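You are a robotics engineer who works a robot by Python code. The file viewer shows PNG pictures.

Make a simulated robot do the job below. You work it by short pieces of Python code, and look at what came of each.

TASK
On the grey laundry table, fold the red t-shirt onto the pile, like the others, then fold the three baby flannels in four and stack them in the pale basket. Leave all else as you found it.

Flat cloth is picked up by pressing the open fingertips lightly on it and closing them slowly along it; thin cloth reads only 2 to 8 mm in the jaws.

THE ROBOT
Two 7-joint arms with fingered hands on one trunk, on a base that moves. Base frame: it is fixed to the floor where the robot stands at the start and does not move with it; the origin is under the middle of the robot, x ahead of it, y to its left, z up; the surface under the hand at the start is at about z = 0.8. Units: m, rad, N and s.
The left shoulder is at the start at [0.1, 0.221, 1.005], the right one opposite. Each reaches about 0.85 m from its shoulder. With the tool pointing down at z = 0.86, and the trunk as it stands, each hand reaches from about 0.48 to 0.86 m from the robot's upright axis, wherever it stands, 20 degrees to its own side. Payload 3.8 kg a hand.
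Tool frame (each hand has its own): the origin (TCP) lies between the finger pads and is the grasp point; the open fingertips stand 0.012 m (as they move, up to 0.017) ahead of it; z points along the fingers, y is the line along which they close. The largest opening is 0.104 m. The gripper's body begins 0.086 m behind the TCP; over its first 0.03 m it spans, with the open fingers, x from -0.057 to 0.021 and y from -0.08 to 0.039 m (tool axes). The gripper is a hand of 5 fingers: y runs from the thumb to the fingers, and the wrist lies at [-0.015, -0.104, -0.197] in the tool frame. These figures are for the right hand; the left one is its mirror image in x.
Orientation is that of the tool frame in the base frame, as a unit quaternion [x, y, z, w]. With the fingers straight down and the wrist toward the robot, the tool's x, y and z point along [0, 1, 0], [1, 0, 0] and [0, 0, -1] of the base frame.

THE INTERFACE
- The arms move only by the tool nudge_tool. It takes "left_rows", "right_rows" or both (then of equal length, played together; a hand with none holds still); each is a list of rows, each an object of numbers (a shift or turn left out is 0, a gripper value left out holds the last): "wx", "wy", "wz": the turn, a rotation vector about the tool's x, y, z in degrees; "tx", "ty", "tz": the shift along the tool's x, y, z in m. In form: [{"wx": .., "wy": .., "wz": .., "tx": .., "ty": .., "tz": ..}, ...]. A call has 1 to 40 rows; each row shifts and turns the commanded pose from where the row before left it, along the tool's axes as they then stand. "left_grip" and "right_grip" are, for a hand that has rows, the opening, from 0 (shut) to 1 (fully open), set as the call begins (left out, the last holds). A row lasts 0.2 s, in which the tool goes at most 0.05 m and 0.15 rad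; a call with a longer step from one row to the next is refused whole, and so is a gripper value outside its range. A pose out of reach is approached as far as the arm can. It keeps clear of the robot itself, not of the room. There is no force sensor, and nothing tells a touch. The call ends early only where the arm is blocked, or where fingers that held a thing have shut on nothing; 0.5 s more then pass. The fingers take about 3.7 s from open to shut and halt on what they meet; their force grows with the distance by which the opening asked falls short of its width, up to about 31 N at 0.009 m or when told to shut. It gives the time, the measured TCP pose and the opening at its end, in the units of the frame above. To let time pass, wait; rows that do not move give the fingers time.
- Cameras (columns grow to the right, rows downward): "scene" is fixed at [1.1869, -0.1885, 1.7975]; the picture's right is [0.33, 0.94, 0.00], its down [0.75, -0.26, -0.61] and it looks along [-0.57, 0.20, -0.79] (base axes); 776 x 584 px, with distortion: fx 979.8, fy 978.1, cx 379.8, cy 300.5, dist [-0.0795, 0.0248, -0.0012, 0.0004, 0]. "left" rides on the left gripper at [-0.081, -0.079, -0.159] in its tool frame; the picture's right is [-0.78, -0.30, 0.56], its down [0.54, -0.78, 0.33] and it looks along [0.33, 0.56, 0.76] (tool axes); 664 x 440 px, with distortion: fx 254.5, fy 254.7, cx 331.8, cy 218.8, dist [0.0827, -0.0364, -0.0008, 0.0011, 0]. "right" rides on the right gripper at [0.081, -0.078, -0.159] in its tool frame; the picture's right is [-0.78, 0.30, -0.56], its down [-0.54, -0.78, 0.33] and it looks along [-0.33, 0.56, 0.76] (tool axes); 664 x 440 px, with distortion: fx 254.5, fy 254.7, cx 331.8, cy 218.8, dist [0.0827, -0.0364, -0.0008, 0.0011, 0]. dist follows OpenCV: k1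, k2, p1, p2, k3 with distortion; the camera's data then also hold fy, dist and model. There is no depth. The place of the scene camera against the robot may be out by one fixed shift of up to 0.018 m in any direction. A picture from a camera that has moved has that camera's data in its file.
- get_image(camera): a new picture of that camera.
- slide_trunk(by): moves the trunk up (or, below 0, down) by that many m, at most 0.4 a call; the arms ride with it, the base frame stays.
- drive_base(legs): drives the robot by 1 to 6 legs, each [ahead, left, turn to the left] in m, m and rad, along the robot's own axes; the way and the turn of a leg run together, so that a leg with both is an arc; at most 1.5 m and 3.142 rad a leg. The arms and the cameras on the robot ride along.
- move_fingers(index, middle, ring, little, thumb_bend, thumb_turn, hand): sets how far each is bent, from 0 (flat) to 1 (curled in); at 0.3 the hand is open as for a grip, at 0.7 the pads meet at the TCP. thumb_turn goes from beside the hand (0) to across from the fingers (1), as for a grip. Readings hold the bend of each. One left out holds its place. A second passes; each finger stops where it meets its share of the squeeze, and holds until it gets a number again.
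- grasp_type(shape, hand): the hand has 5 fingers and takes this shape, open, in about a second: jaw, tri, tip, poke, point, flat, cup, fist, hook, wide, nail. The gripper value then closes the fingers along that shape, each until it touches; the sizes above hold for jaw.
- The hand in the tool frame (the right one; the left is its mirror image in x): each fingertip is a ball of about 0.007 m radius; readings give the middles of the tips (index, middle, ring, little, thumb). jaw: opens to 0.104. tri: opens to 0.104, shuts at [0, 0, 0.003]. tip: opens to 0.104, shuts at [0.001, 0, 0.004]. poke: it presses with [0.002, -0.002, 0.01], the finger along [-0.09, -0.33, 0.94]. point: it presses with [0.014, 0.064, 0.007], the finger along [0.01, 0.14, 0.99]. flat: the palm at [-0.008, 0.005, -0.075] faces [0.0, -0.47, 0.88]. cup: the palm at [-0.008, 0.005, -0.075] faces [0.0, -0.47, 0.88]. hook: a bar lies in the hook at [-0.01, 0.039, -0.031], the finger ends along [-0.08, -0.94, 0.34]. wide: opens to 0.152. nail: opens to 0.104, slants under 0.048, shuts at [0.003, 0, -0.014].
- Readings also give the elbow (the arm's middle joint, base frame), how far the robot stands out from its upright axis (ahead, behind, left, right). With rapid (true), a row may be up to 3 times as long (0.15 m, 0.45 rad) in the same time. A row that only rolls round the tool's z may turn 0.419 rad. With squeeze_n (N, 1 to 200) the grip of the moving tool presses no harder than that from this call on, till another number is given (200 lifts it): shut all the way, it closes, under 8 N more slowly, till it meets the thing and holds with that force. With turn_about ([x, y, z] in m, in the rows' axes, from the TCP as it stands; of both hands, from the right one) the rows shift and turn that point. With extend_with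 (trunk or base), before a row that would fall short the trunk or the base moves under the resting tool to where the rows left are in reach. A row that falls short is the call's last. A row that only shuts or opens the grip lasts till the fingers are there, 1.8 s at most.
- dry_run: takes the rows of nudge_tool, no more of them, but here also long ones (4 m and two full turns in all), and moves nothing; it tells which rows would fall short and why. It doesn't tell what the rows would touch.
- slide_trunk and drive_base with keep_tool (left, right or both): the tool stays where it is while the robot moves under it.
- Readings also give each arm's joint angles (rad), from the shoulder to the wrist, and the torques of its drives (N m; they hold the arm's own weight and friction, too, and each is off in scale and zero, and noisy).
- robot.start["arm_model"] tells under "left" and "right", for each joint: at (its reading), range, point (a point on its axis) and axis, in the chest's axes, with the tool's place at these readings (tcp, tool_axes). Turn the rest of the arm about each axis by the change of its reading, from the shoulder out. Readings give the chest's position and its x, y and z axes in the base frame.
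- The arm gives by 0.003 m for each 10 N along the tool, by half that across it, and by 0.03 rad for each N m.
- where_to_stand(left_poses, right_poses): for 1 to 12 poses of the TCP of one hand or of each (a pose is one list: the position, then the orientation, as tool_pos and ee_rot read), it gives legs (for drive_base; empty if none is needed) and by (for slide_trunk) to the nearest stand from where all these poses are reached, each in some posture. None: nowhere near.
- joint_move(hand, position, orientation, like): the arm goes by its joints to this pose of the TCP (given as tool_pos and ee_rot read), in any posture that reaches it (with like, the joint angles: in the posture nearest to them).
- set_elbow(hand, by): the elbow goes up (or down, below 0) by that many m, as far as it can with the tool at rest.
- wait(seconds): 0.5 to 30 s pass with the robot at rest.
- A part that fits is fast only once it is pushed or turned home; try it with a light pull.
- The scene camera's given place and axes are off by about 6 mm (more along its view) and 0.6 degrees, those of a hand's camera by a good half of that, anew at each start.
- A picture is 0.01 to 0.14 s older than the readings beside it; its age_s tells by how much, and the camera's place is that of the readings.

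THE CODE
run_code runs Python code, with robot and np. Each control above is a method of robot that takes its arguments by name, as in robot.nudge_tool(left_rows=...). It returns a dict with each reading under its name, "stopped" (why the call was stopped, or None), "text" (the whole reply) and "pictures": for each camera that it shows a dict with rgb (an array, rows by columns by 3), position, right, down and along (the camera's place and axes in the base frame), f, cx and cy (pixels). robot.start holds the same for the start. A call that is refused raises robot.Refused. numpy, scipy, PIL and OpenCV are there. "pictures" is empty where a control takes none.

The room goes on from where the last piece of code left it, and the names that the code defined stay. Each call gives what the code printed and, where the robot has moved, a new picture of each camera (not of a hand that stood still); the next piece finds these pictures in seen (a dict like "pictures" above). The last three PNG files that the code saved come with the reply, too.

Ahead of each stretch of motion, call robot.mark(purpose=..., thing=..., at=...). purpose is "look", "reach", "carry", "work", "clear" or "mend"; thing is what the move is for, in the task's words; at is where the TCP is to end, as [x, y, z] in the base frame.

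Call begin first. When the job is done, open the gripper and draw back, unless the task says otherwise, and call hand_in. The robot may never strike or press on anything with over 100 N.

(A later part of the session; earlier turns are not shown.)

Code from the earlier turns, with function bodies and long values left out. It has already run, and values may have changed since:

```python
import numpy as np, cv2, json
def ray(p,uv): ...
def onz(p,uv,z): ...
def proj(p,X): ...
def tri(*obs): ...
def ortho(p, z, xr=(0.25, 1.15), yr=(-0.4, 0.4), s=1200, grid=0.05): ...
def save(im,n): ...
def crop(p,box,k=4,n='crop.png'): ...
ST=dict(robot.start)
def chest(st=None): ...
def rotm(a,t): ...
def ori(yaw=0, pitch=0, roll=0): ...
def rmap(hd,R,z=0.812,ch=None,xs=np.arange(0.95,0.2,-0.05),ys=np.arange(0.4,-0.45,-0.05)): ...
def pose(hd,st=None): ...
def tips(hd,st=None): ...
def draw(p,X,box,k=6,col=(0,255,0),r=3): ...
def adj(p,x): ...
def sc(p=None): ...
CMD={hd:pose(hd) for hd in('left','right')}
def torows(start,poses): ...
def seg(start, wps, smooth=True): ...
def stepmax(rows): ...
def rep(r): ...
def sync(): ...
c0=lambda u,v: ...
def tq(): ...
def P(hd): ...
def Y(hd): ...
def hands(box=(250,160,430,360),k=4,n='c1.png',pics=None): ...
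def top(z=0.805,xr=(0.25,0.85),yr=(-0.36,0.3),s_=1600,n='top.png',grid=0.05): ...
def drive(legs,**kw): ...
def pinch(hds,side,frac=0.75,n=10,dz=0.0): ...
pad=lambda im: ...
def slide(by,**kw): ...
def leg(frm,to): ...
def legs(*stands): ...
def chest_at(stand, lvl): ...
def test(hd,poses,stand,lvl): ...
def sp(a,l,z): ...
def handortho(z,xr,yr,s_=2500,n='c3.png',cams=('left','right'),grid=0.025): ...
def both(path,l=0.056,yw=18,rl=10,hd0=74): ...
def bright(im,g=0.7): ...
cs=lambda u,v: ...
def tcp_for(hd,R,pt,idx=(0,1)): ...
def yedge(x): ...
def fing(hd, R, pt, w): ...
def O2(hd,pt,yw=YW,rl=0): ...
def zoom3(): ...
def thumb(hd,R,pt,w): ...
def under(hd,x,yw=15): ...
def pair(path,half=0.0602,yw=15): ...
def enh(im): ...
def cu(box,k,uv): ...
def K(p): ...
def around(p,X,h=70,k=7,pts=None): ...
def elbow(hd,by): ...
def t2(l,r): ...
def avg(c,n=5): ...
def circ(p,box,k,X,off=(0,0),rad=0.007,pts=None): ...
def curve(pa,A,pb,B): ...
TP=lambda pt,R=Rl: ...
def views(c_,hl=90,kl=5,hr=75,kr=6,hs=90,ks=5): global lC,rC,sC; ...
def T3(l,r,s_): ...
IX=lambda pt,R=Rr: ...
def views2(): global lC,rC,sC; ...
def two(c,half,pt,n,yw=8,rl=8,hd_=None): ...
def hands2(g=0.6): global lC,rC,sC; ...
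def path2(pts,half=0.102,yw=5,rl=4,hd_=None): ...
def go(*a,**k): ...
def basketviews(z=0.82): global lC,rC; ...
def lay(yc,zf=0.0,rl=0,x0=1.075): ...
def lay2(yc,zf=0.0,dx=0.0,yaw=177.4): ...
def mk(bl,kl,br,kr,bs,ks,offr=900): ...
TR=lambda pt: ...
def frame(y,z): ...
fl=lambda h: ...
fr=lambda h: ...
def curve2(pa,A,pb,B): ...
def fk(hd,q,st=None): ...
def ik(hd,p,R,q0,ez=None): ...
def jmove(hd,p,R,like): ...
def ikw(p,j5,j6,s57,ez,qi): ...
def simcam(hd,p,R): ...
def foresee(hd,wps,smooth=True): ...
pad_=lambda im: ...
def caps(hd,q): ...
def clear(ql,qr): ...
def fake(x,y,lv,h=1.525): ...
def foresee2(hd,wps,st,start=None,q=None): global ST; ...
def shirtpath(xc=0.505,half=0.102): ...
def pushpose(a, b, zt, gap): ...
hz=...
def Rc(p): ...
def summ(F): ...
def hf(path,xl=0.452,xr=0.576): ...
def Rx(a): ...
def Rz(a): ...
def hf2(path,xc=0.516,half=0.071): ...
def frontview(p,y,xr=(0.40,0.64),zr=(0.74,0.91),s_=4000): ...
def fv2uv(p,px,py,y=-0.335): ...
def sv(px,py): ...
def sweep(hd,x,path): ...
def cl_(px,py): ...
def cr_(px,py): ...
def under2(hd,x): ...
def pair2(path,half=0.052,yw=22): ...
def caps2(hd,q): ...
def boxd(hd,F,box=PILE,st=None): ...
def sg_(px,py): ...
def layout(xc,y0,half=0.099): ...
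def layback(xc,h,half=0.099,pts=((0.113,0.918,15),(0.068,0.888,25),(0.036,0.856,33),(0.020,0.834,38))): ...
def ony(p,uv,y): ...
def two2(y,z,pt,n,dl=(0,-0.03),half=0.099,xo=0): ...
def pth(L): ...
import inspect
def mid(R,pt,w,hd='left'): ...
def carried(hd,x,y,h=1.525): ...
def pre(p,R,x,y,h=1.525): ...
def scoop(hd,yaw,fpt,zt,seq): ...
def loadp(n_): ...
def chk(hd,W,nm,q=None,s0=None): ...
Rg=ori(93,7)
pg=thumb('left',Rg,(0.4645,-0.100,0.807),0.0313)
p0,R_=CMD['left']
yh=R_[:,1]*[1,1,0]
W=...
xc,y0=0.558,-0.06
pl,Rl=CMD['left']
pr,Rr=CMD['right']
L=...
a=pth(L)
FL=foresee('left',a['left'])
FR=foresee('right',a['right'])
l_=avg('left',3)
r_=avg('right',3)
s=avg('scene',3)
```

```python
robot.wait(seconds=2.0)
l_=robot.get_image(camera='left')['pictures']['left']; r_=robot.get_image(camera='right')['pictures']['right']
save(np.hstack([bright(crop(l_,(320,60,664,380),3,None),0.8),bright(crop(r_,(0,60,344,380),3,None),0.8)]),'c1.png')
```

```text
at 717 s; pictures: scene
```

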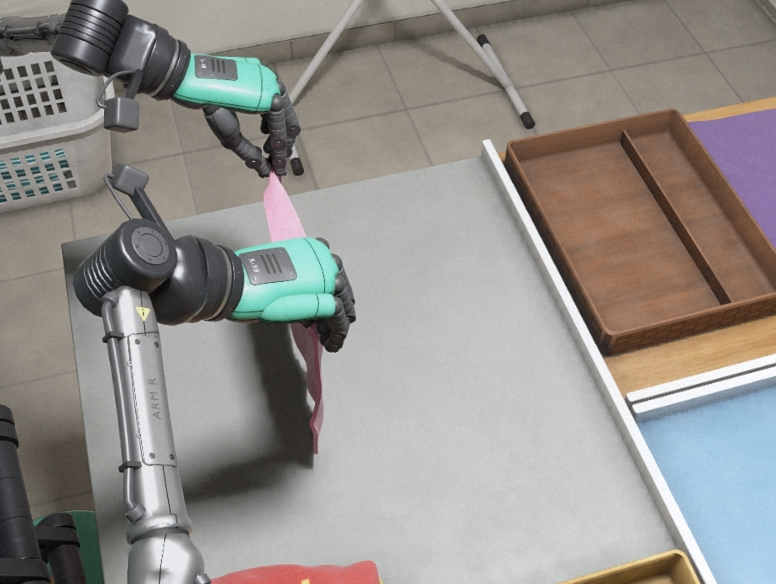

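View /workdir/runs/start0/c1.png

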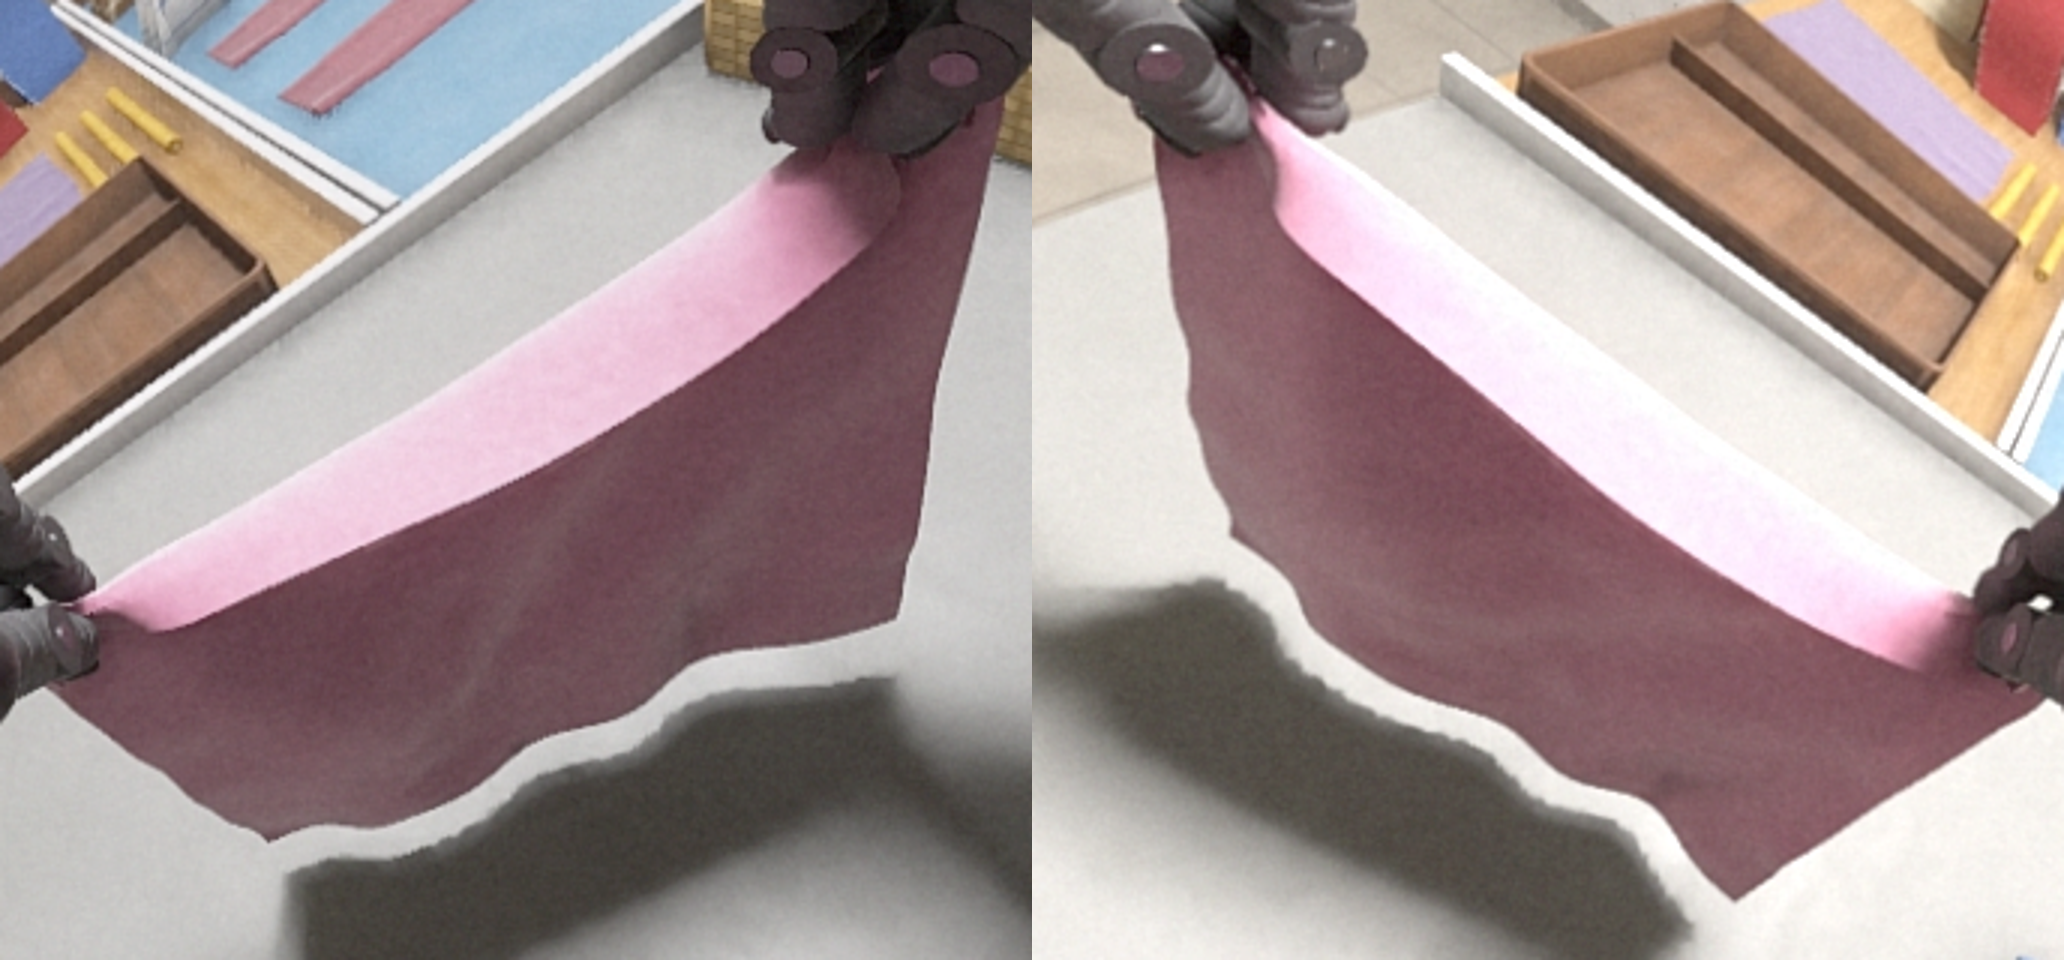

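```python
Lc=lambda u,v:(l_,(320+u/3,60+v/3)); Rc_=lambda u,v:(r_,((u-1032)/3,60+v/3))
print('left low',tri(Lc(268,840),Rc_(1232,535)))
print('right low',tri(Lc(895,618),Rc_(1735,900)))
print('lip left',tri(Lc(155,630),Rc_(1283,235)))
for uv in [(550,465),(750,345)]:
    print([np.round(ony(l_,(320+uv[0]/3,60+uv[1]/3),y)[0],3) for y in (-0.09,-0.08,-0.07)])
for uv in [(1600,490),(1800,620)]:
    print([np.round(ony(r_,((uv[0]-1032)/3,60+uv[1]/3),y)[0],3) for y in (-0.09,-0.08,-0.07)])
```

```text
left low (array([ 0.429, -0.028,  0.814]), [0.0014, 0.0014])
right low (array([ 0.681, -0.071,  0.811]), [0.0, 0.0])
lip left (array([ 0.475, -0.049,  1.03 ]), [0.0004, 0.0004])
[array([ 0.565, -0.09 ,  1.061]), array([ 0.571, -0.08 ,  1.044]), array([ 0.577, -0.07 ,  1.027])]
[array([ 0.603, -0.09 ,  1.059]), array([ 0.613, -0.08 ,  1.042]), array([ 0.624, -0.07 ,  1.025])]
[array([ 0.569, -0.09 ,  1.066]), array([ 0.566, -0.08 ,  1.051]), array([ 0.563, -0.07 ,  1.036])]
[array([ 0.616, -0.09 ,  1.06 ]), array([ 0.617, -0.08 ,  1.044]), array([ 0.619, -0.07 ,  1.028])]
at 717 s; pictures: none, as the robot has not moved
```

```python
H=0.104
L=[two2(y0+0.012,1.056,13,2,(0,0),0.103),two2(y0+0.04,1.04,11,2,(0,0),H),two2(y0+0.075,1.017,9,3,(0,0),H),two2(y0+0.115,0.982,8,3,(0,0),H),two2(y0+0.15,0.947,8,4,(0,0),H)]
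a=pth(L)
FL=foresee('left',a['left']); FR=foresee('right',a['right'])
print(summ(FL),summ(FR),boxd('right',FR),min(clear(x[4:],y[4:]) for x,y in zip(FL,FR)))
r=go(**a)
l_=avg('left',2); r_=avg('right',2); s=avg('scene',2)
save(np.hstack([ortho(p,0.806,(0.38,0.74),(-0.12,0.16),2200,0.025) for p in (l_,r_,s)]),'c3.png')
```

```text
ez 1.059 err 0.000 q4max 2.21 q6 -1.43..-1.11 q1 0.95..1.03 ez 1.131 err 0.000 q4max 2.29 q6 -1.51..-1.10 q1 1.34..1.46 0.17 0.03533263910823298
t 720.0 stopped None base [0.5989, -0.5419, 1.642]
  left [0.463 0.095 0.946] dev mm [ 2.4  0.5 -0.7] deg [-0.2  0.2 -0.2] w 0.0 [0.68, 0.71, 0.72, 0.72, 0.7, 1.0]
  right [0.67  0.085 0.948] dev mm [1.6 0.  0.5] deg [ 0.  -0.   0.1] w 0.0 [0.69, 0.71, 0.72, 0.72, 0.7, 1.0]
at 720 s; pictures: scene, right, left, c3.png
```

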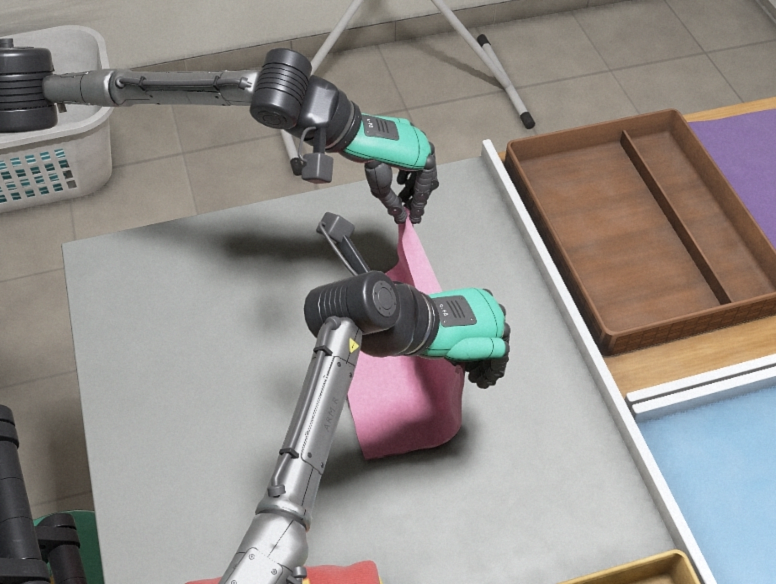

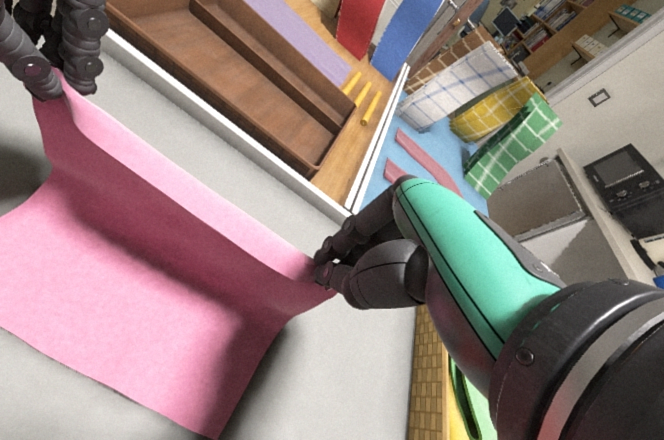

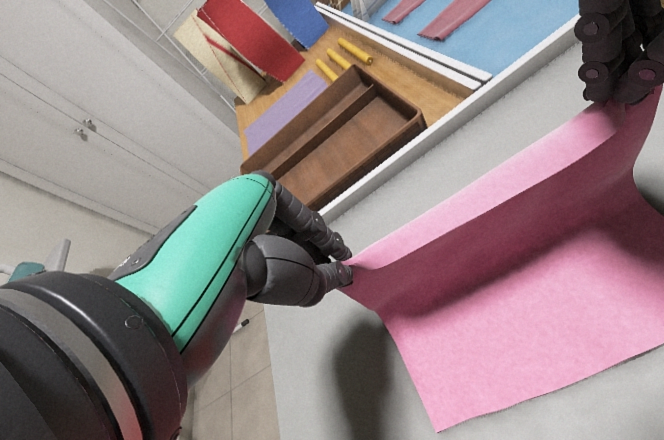

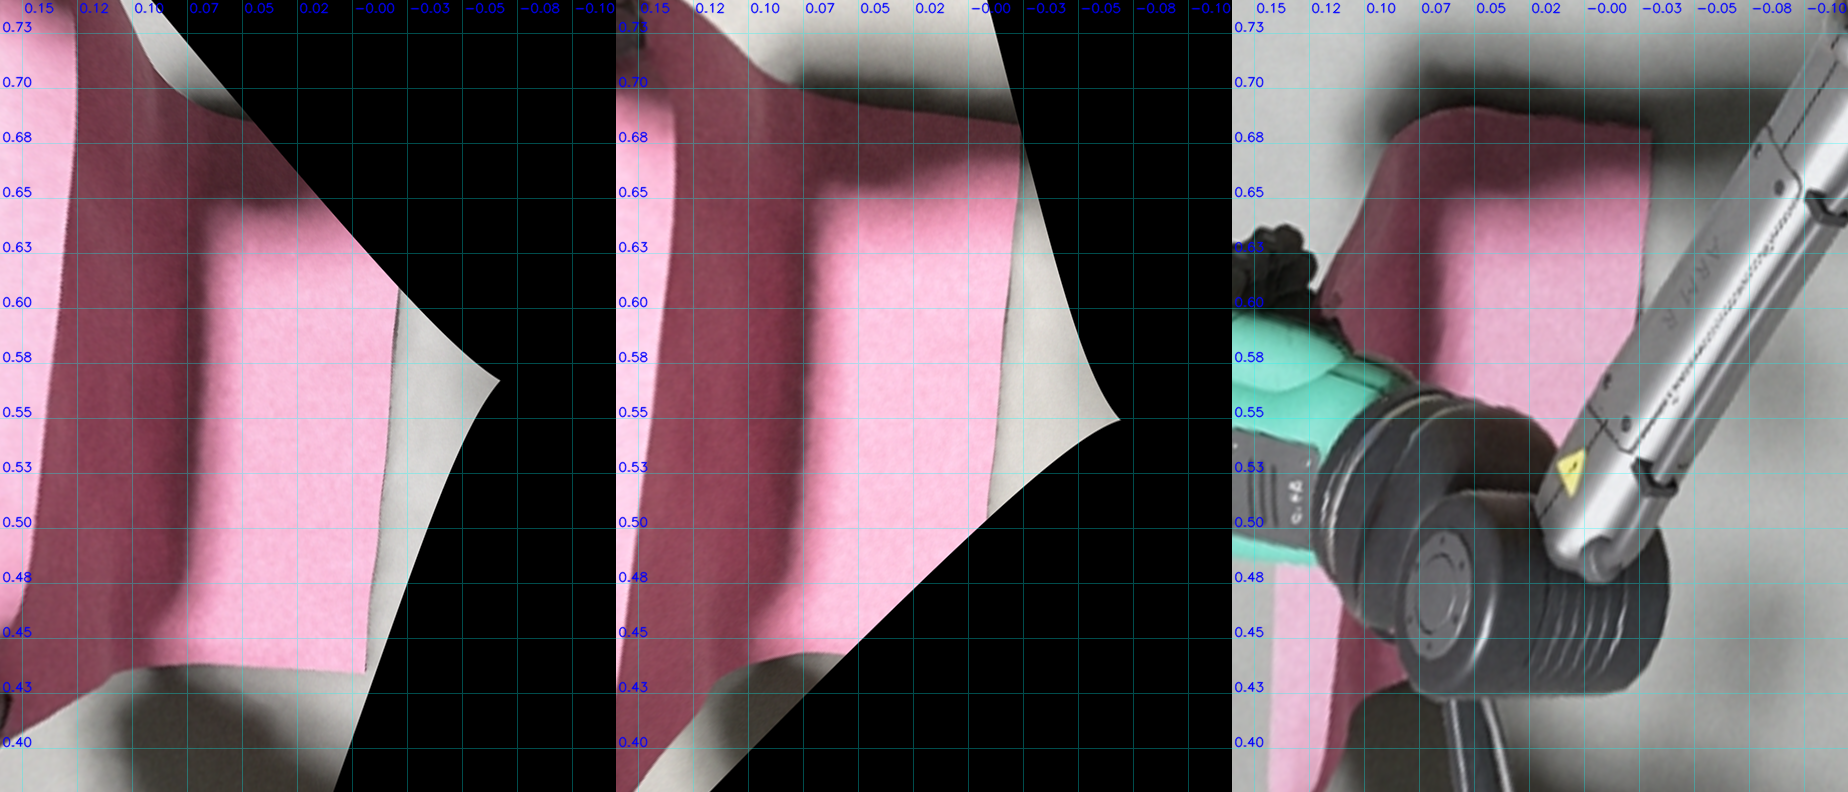

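```python
h=-0.016
def tw(y,z,pt,n,half=0.104): return two([0.556+(y-h)*0.07,y,z],half,pt,n,5,4,85.4)
L=[tw(h+0.104,0.928,14,2),tw(h+0.064,0.897,24,4),tw(h+0.028,0.862,32,4),tw(h+0.008,0.84,37,3)]
a=pth(L)
FL=foresee('left',a['left']); FR=foresee('right',a['right'])
print(summ(FL),summ(FR),boxd('right',FR),min(clear(x[4:],y[4:]) for x,y in zip(FL,FR)))
go(**a,dry=True);
```

```text
ez 0.956 err 0.000 q4max 1.84 q6 -1.03..-0.46 q1 0.23..0.99 ez 1.043 err 0.000 q4max 1.94 q6 -1.21..-1.09 q1 0.91..1.30 0.043 0.03781682786942988
{'left_rows': array([0.015, 0.055]), 'right_rows': array([0.014, 0.055])}
every row is in reach
left fingertips at the last pose, as now bent (base frame): [[0.462, 0.006, 0.839], [0.445, 0.006, 0.837], [0.428, 0.005, 0.837], [0.411, 0.004, 0.848], [0.455, -0.005, 0.831]]
right fingertips at the last pose, as now bent (base frame): [[0.655, -0.01, 0.839], [0.674, -0.012, 0.836], [0.69, -0.014, 0.838], [0.705, -0.021, 0.848], [0.661, -0.02, 0.833]]
at 720 s; pictures: scene
```

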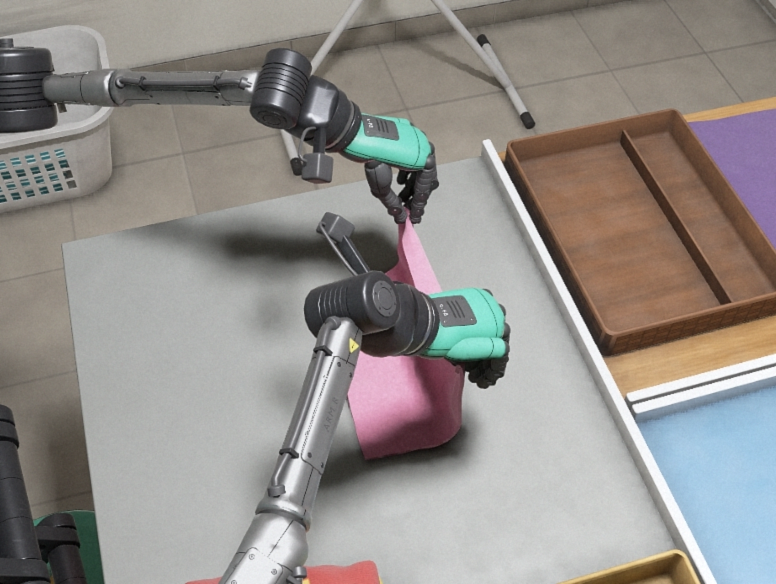

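```python
r=go(**a)
l_=avg('left',2); r_=avg('right',2); s=avg('scene',2)
save(np.hstack([ortho(p,0.808,(0.38,0.74),(-0.08,0.16),2200,0.025) for p in (l_,r_,s)]),'c3.png')
save(np.hstack([bright(crop(l_,(290,100,664,400),3,None),0.8),bright(crop(r_,(0,70,374,370),3,None),0.8)]),'c1.png')
```

```text
t 723.1 stopped None base [0.5989, -0.5419, 1.642]
  left [0.454 0.    0.84 ] dev mm [ 1.3 -0.3 -0.2] deg [-0.3 -0.1  0.1] w 0.0 [0.67, 0.71, 0.72, 0.72, 0.7, 1.0]
  right [ 0.662 -0.016  0.841] dev mm [ 1.4 -0.1  0.6] deg [ 0.1 -0.  -0.1] w 0.0 [0.69, 0.71, 0.72, 0.72, 0.7, 1.0]
at 723 s; pictures: scene, right, left, c3.png
```

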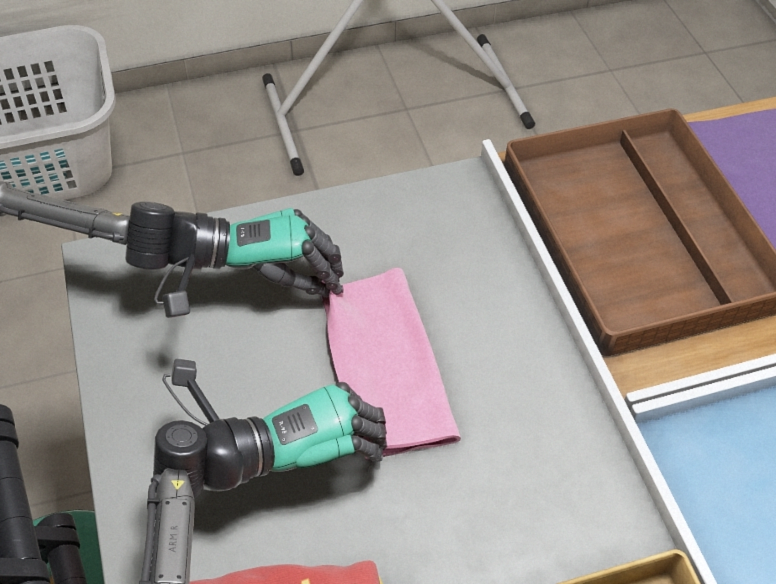

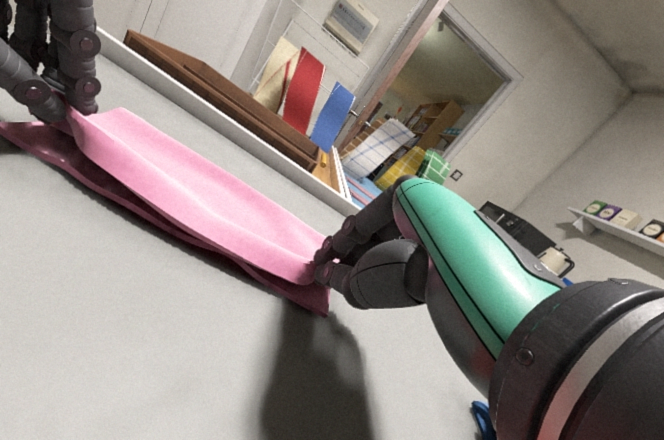

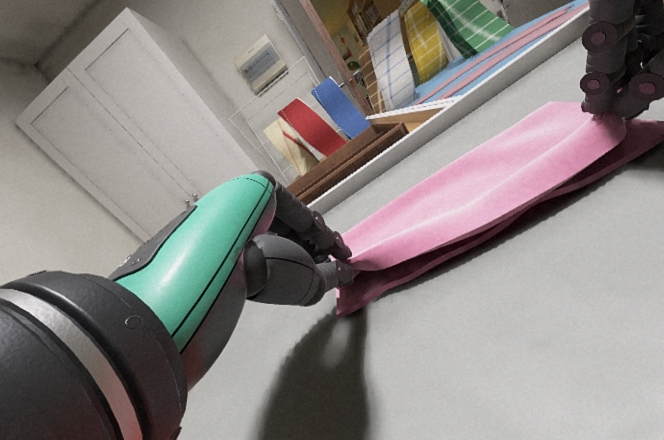

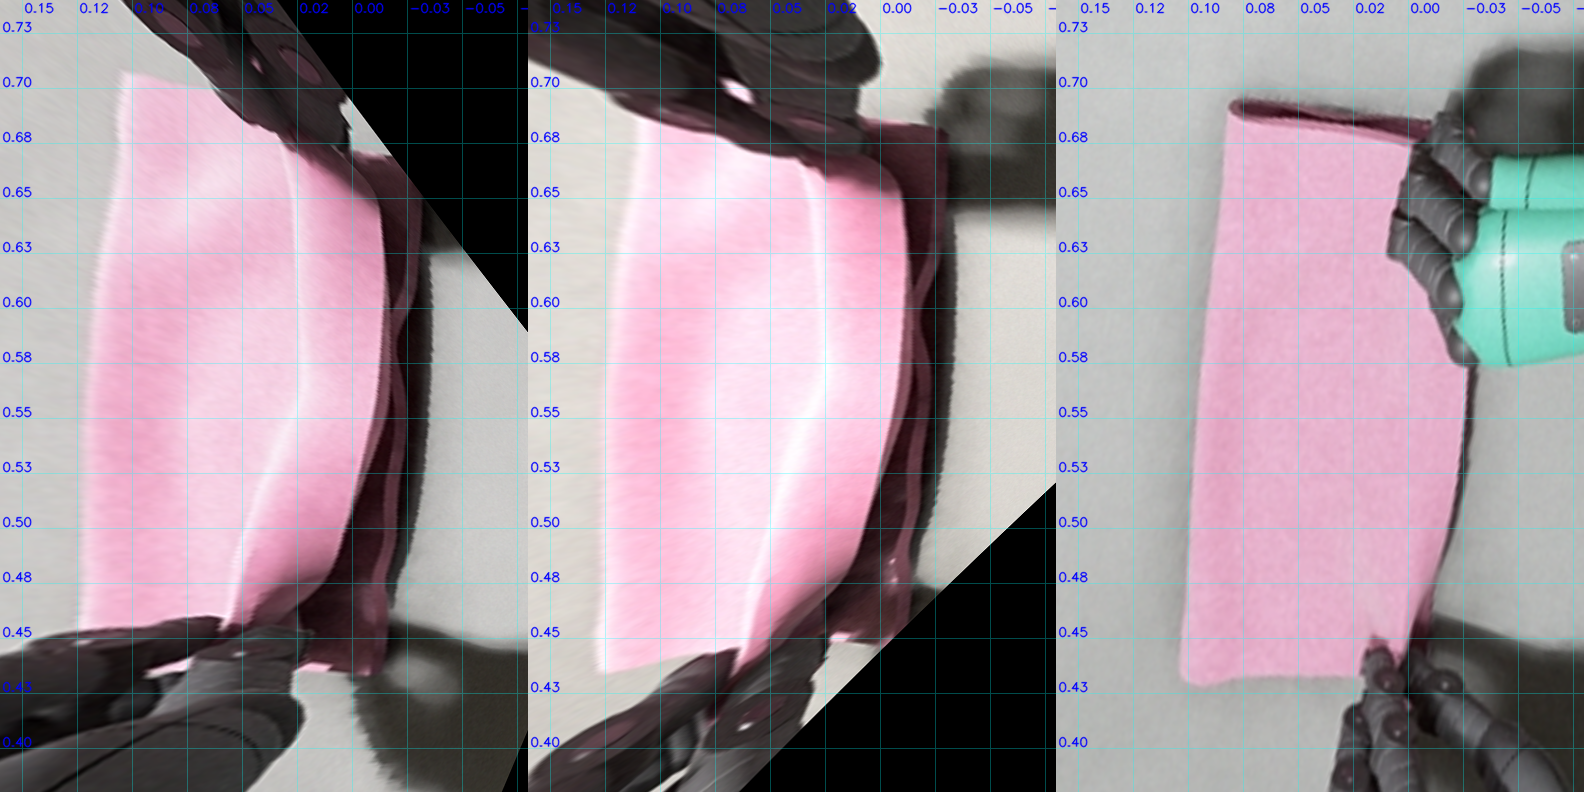

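```python
robot.mark(purpose='clear',thing='pink flannel',at=[0.66,-0.05,0.86])
pl,Rl=CMD['left']; pr,Rr=CMD['right']
def rel(p,R): return [(p+0.005*R[:,1]+[0,-0.002,-0.004],R,4),(p+[0,-0.026,0.006],R,3)]
r=go(left=rel(pl,Rl),right=rel(pr,Rr),lg=0.38,rg=0.385)
WL=[(np.array([0.41,-0.05,0.89]),ori(76,28),4),(np.array([0.375,-0.0,0.93]),ori(68,18),6)]
WR=[(np.array([0.645,-0.03,0.885]),ori(112,26),4),(np.array([0.60,0.015,0.888]),ori(150,10),6),(np.array([0.562,0.038,0.865]),ori(175.5,0),5)]
FL=foresee('left',WL+[(WL[-1][0],WL[-1][1],5)]); FR=foresee('right',WR+[(np.array([0.558,0.04,0.817]),ori(175.5,0),3)])
print(summ(FL),summ(FR),boxd('right',FR),np.round(FR[-1,4:],2),min(clear(x[4:],y[4:]) for x,y in zip(FL,FR)))
go(left=WL,right=WR+[(np.array([0.558,0.04,0.817]),ori(175.5,0),3)],dry=True)
l_=avg('left',2); r_=avg('right',2); s=avg('scene',2)
save(np.hstack([ortho(p,0.81,(0.38,0.74),(-0.08,0.16),2200,0.025) for p in (l_,r_,s)]),'c3.png')
```

```text
t 725.2 stopped None base [0.5989, -0.5419, 1.642]
  left [ 0.455 -0.025  0.846] dev mm [ 2.1  0.7 -0.1] deg [-0.3 -0.1  0.1] w 0.0404 [0.55, 0.55, 0.54, 0.55, 0.55, 1.0]
  right [ 0.662 -0.042  0.847] dev mm [1.6 0.4 0.8] deg [ 0.1 -0.  -0.1] w 0.0402 [0.55, 0.54, 0.54, 0.55, 0.54, 1.0]
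ez 0.981 err 0.000 q4max 2.14 q6 -0.70..-0.55 q1 0.18..0.74 ez 1.061 err 0.000 q4max 2.11 q6 -1.18..-0.10 q1 0.95..1.93 0.063 [ 1.37  0.24 -1.67  0.84  2.07 -0.87 -1.1 ] 0.06790785271353922
{'left_rows': array([0.02 , 0.043]), 'right_rows': array([0.02, 0.12])}
every row is in reach
left fingertips at the last pose, as now bent (base frame): [[0.393, 0.022, 0.934], [0.377, 0.029, 0.934], [0.362, 0.035, 0.938], [0.348, 0.039, 0.951], [0.368, -0.024, 0.918]]
right fingertips at the last pose, as now bent (base frame): [[0.532, 0.036, 0.813], [0.534, 0.053, 0.813], [0.534, 0.07, 0.817], [0.533, 0.085, 0.829], [0.588, 0.038, 0.814]]
at 725 s; pictures: scene, right, left, c3.png
```

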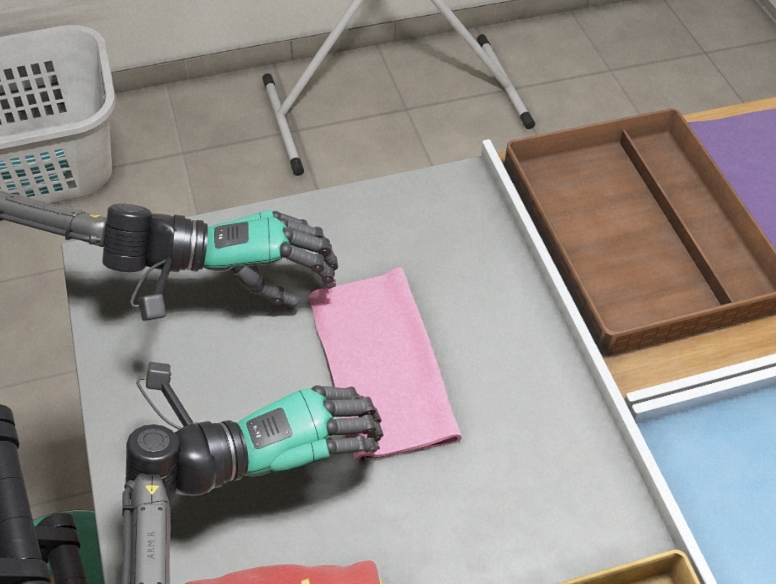

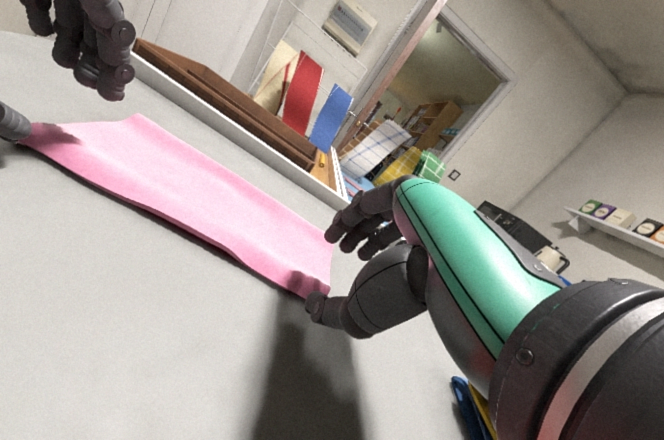

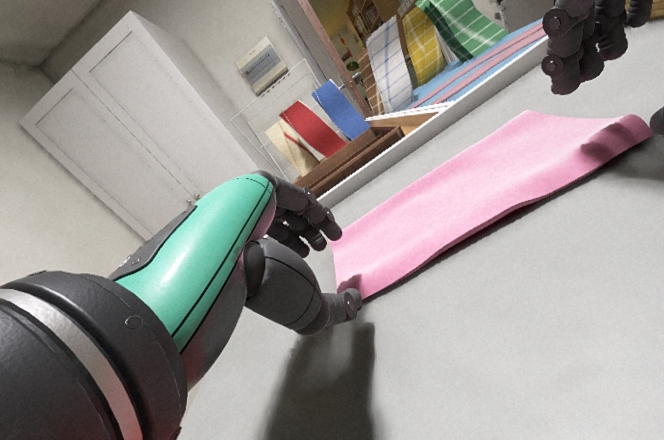

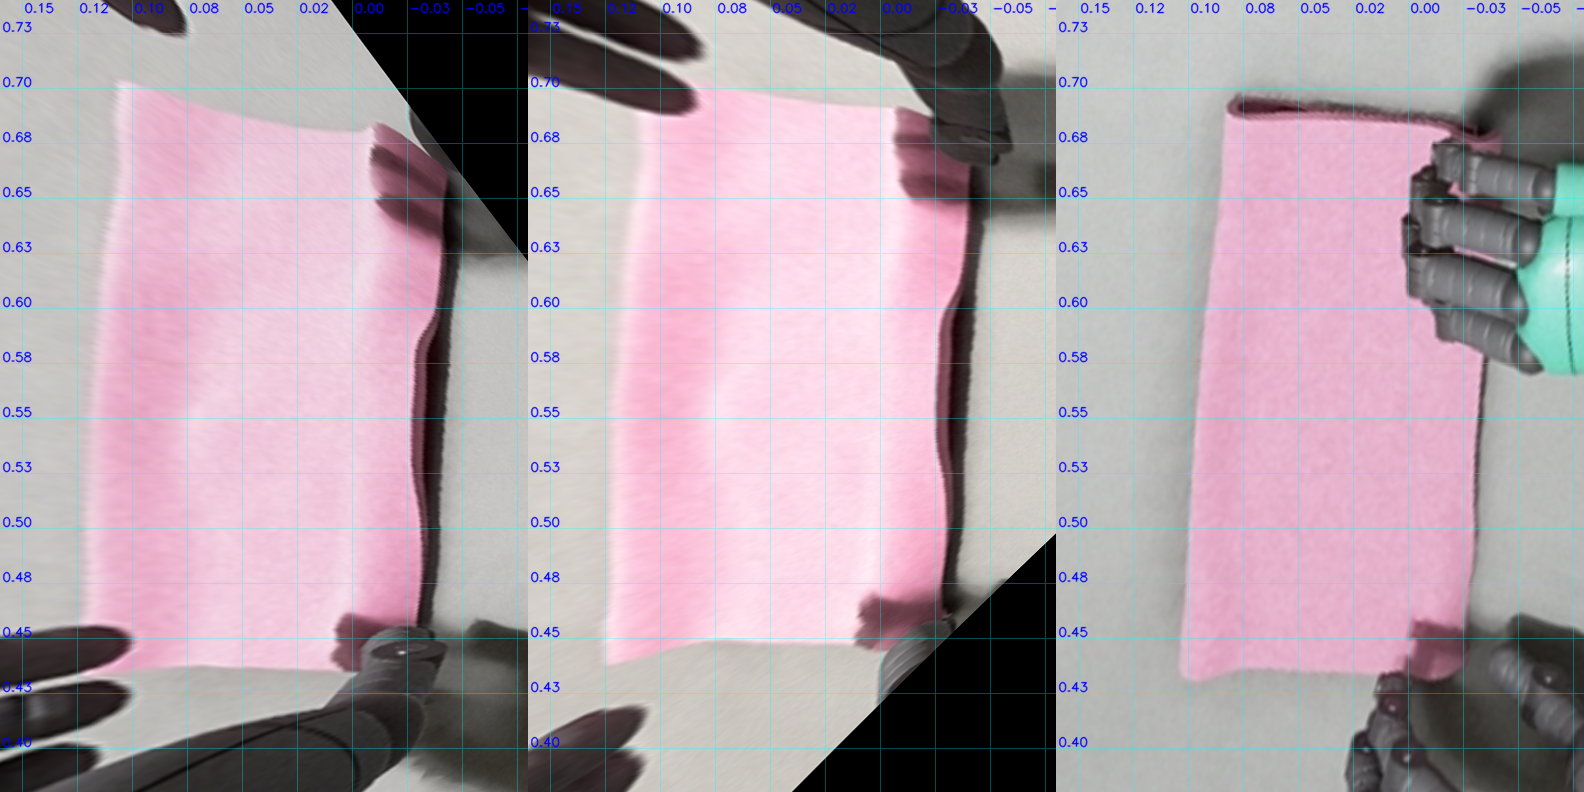

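```python
WL=[(np.array([0.42,-0.045,0.885]),ori(77,29),3),(np.array([0.385,0.02,0.93]),ori(68,18),7)]
WR=[(np.array([0.648,-0.03,0.88]),ori(102,20),4),(np.array([0.60,0.012,0.885]),ori(140,6),6),(np.array([0.555,0.033,0.858]),ori(175.5,0),6)]
FL=foresee('left',WL+[(WL[-1][0],WL[-1][1],6)]); FR=foresee('right',WR)
print(summ(FL),summ(FR),boxd('right',FR),np.round(FR[-1,4:],2),min(clear(x[4:],y[4:]) for x,y in zip(FL,FR)))
rr=go(left=WL,right=WR,dry=True)
if 'every row is in reach' in rr['text']:
    robot.mark(purpose='reach',thing='pink flannel (middle of the strip)',at=[0.553,0.034,0.818])
    r=go(left=WL,right=WR); print(ST['right_joint angles'],ST['right_elbow'])
    handortho(0.81,(0.40,0.72),(-0.07,0.14),2600,'c3.png',cams=('left','right','scene'))
```

```text
ez 0.982 err 0.000 q4max 2.12 q6 -0.73..-0.57 q1 0.19..0.79 ez 1.058 err 0.000 q4max 2.09 q6 -1.23..-0.61 q1 0.95..1.45 0.067 [ 1.35  0.31 -1.47  1.    1.83 -0.97 -0.94] 0.06119327602141444
{'left_rows': array([0.022, 0.051]), 'right_rows': array([0.012, 0.118])}
every row is in reach
left fingertips at the last pose, as now bent (base frame): [[0.403, 0.043, 0.934], [0.387, 0.049, 0.934], [0.372, 0.055, 0.938], [0.358, 0.059, 0.95], [0.378, -0.004, 0.918]]
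right fingertips at the last pose, as now bent (base frame): [[0.53, 0.029, 0.854], [0.531, 0.046, 0.854], [0.531, 0.063, 0.858], [0.53, 0.078, 0.87], [0.585, 0.031, 0.855]]
t 729.4 stopped None base [0.5989, -0.5419, 1.642]
  left [0.387 0.02  0.929] dev mm [ 2.3 -0.  -0.6] deg [-0.1  0.1  0.2] w 0.0404 [0.55, 0.55, 0.54, 0.55, 0.55, 1.0]
  right [0.557 0.033 0.859] dev mm [ 2.  -0.4  0.8] deg [-0.3  0.   0. ] w 0.0402 [0.55, 0.54, 0.54, 0.55, 0.54, 1.0]
[1.381, 0.321, -1.543, 0.998, 1.906, -0.941, -0.949] [0.8621, -0.213, 1.1241]
at 729 s; pictures: scene, right, left, c3.png
```

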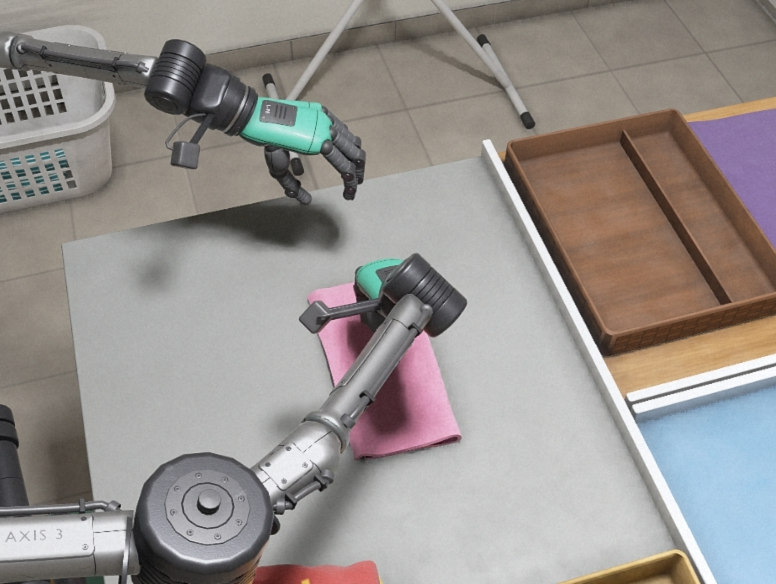

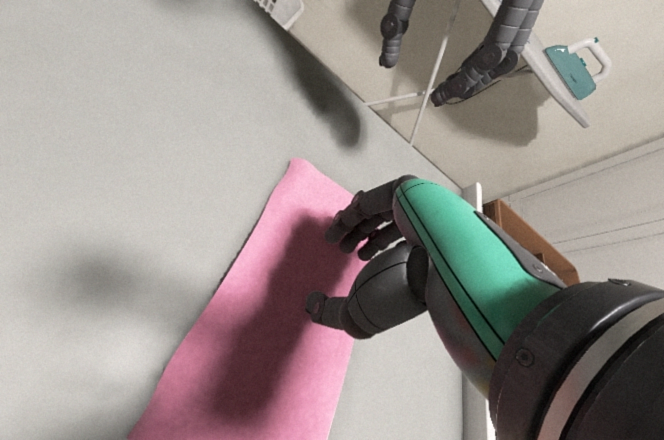

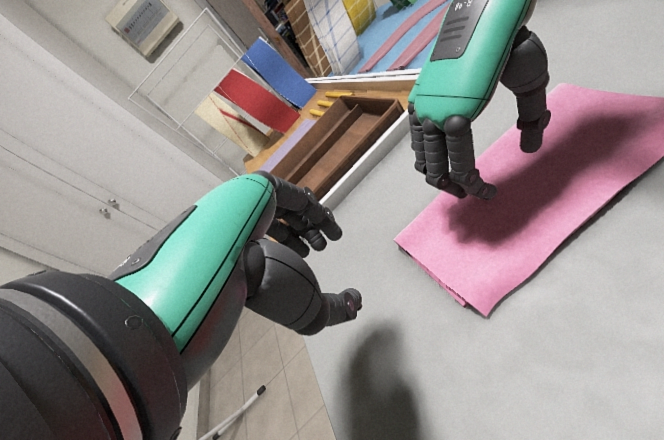

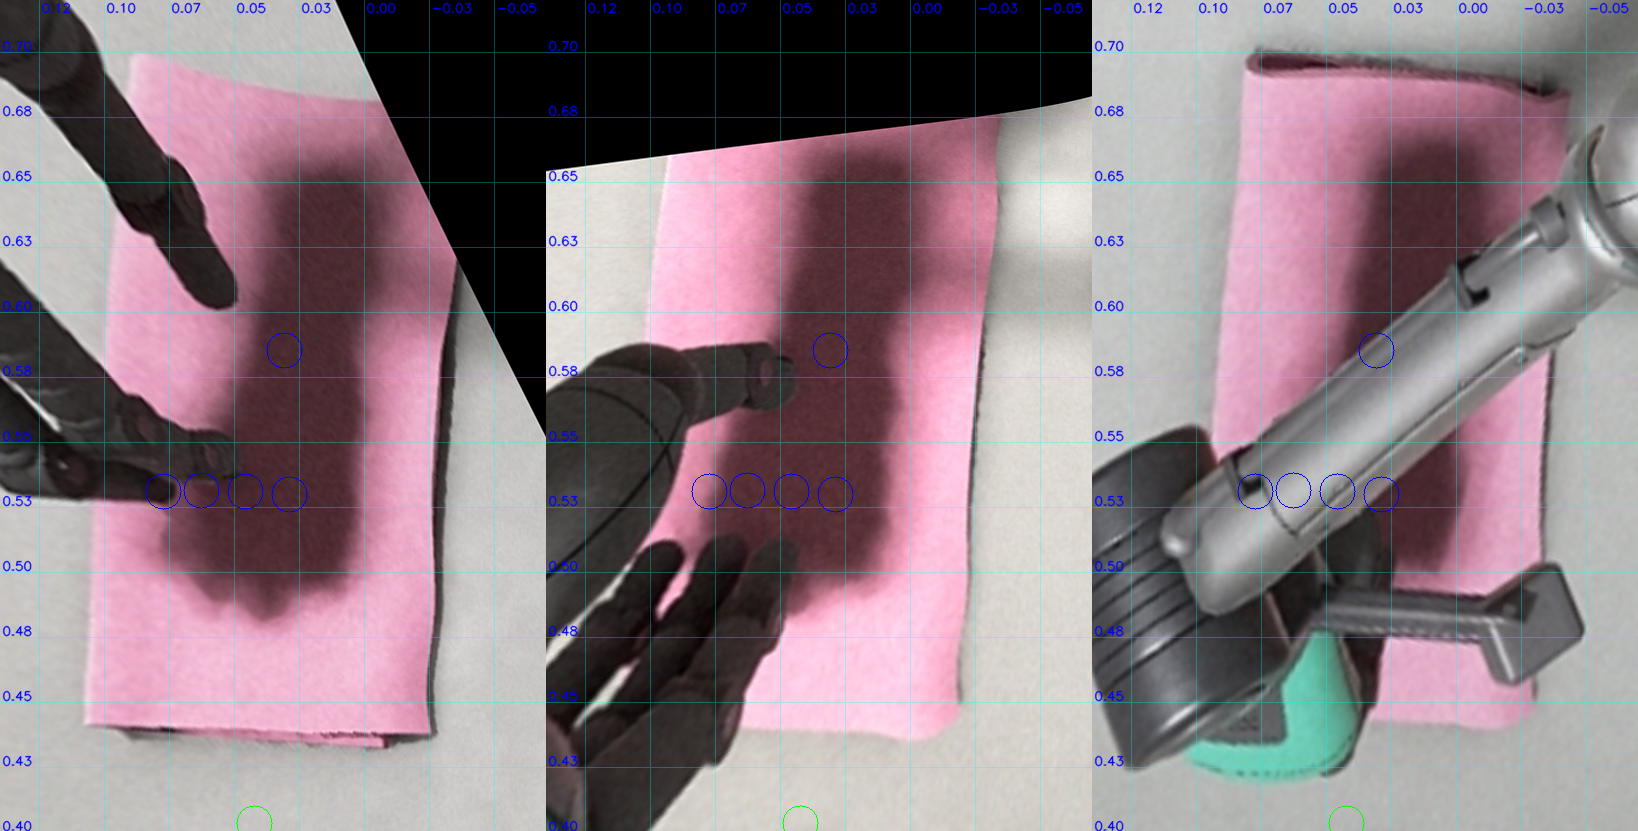

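```python
Rg=ori(175.5,0)
r=go(right=[(np.array([0.552,0.036,0.83]),Rg,3),(np.array([0.552,0.036,0.8178]),Rg,3)])
print(tips('right'))
r=go(right=[(CMD['right'][0],None,11)],rg=0)
print(tips('right'))
hz(bl=(400,80,664,300),br=(164,150,398,370),k=4,g=0.7)
```

```text
t 731.1 stopped None base [0.599, -0.542, 1.642]
  left [0.388 0.019 0.93 ] dev mm [ 2.5 -0.7 -0.3] deg [0.1 0.1 0.2] w 0.0404 [0.55, 0.55, 0.54, 0.55, 0.55, 1.0]
  right [0.553 0.036 0.822] dev mm [ 1.1 -0.2  3.9] deg [-0.2  0.1  0. ] w 0.0404 [0.55, 0.55, 0.54, 0.55, 0.54, 1.0]
[[0.527 0.032 0.818]
 [0.527 0.049 0.817]
 [0.527 0.066 0.822]
 [0.527 0.08  0.833]
 [0.583 0.034 0.818]]
t 735.4 stopped None base [0.5989, -0.5419, 1.642]
  left [0.387 0.019 0.93 ] dev mm [ 2.4 -0.7 -0.2] deg [0.1 0.1 0.2] w 0.0404 [0.55, 0.55, 0.54, 0.55, 0.55, 1.0]
  right [0.553 0.036 0.823] dev mm [1.5 0.3 4.8] deg [0.1 0.2 0. ] w 0.0 [0.7, 0.71, 0.72, 0.72, 0.65, 1.0]
[[0.551 0.03  0.818]
 [0.552 0.047 0.818]
 [0.557 0.063 0.823]
 [0.556 0.078 0.835]
 [0.568 0.035 0.819]]
at 735 s; pictures: scene, right, c1.png
```

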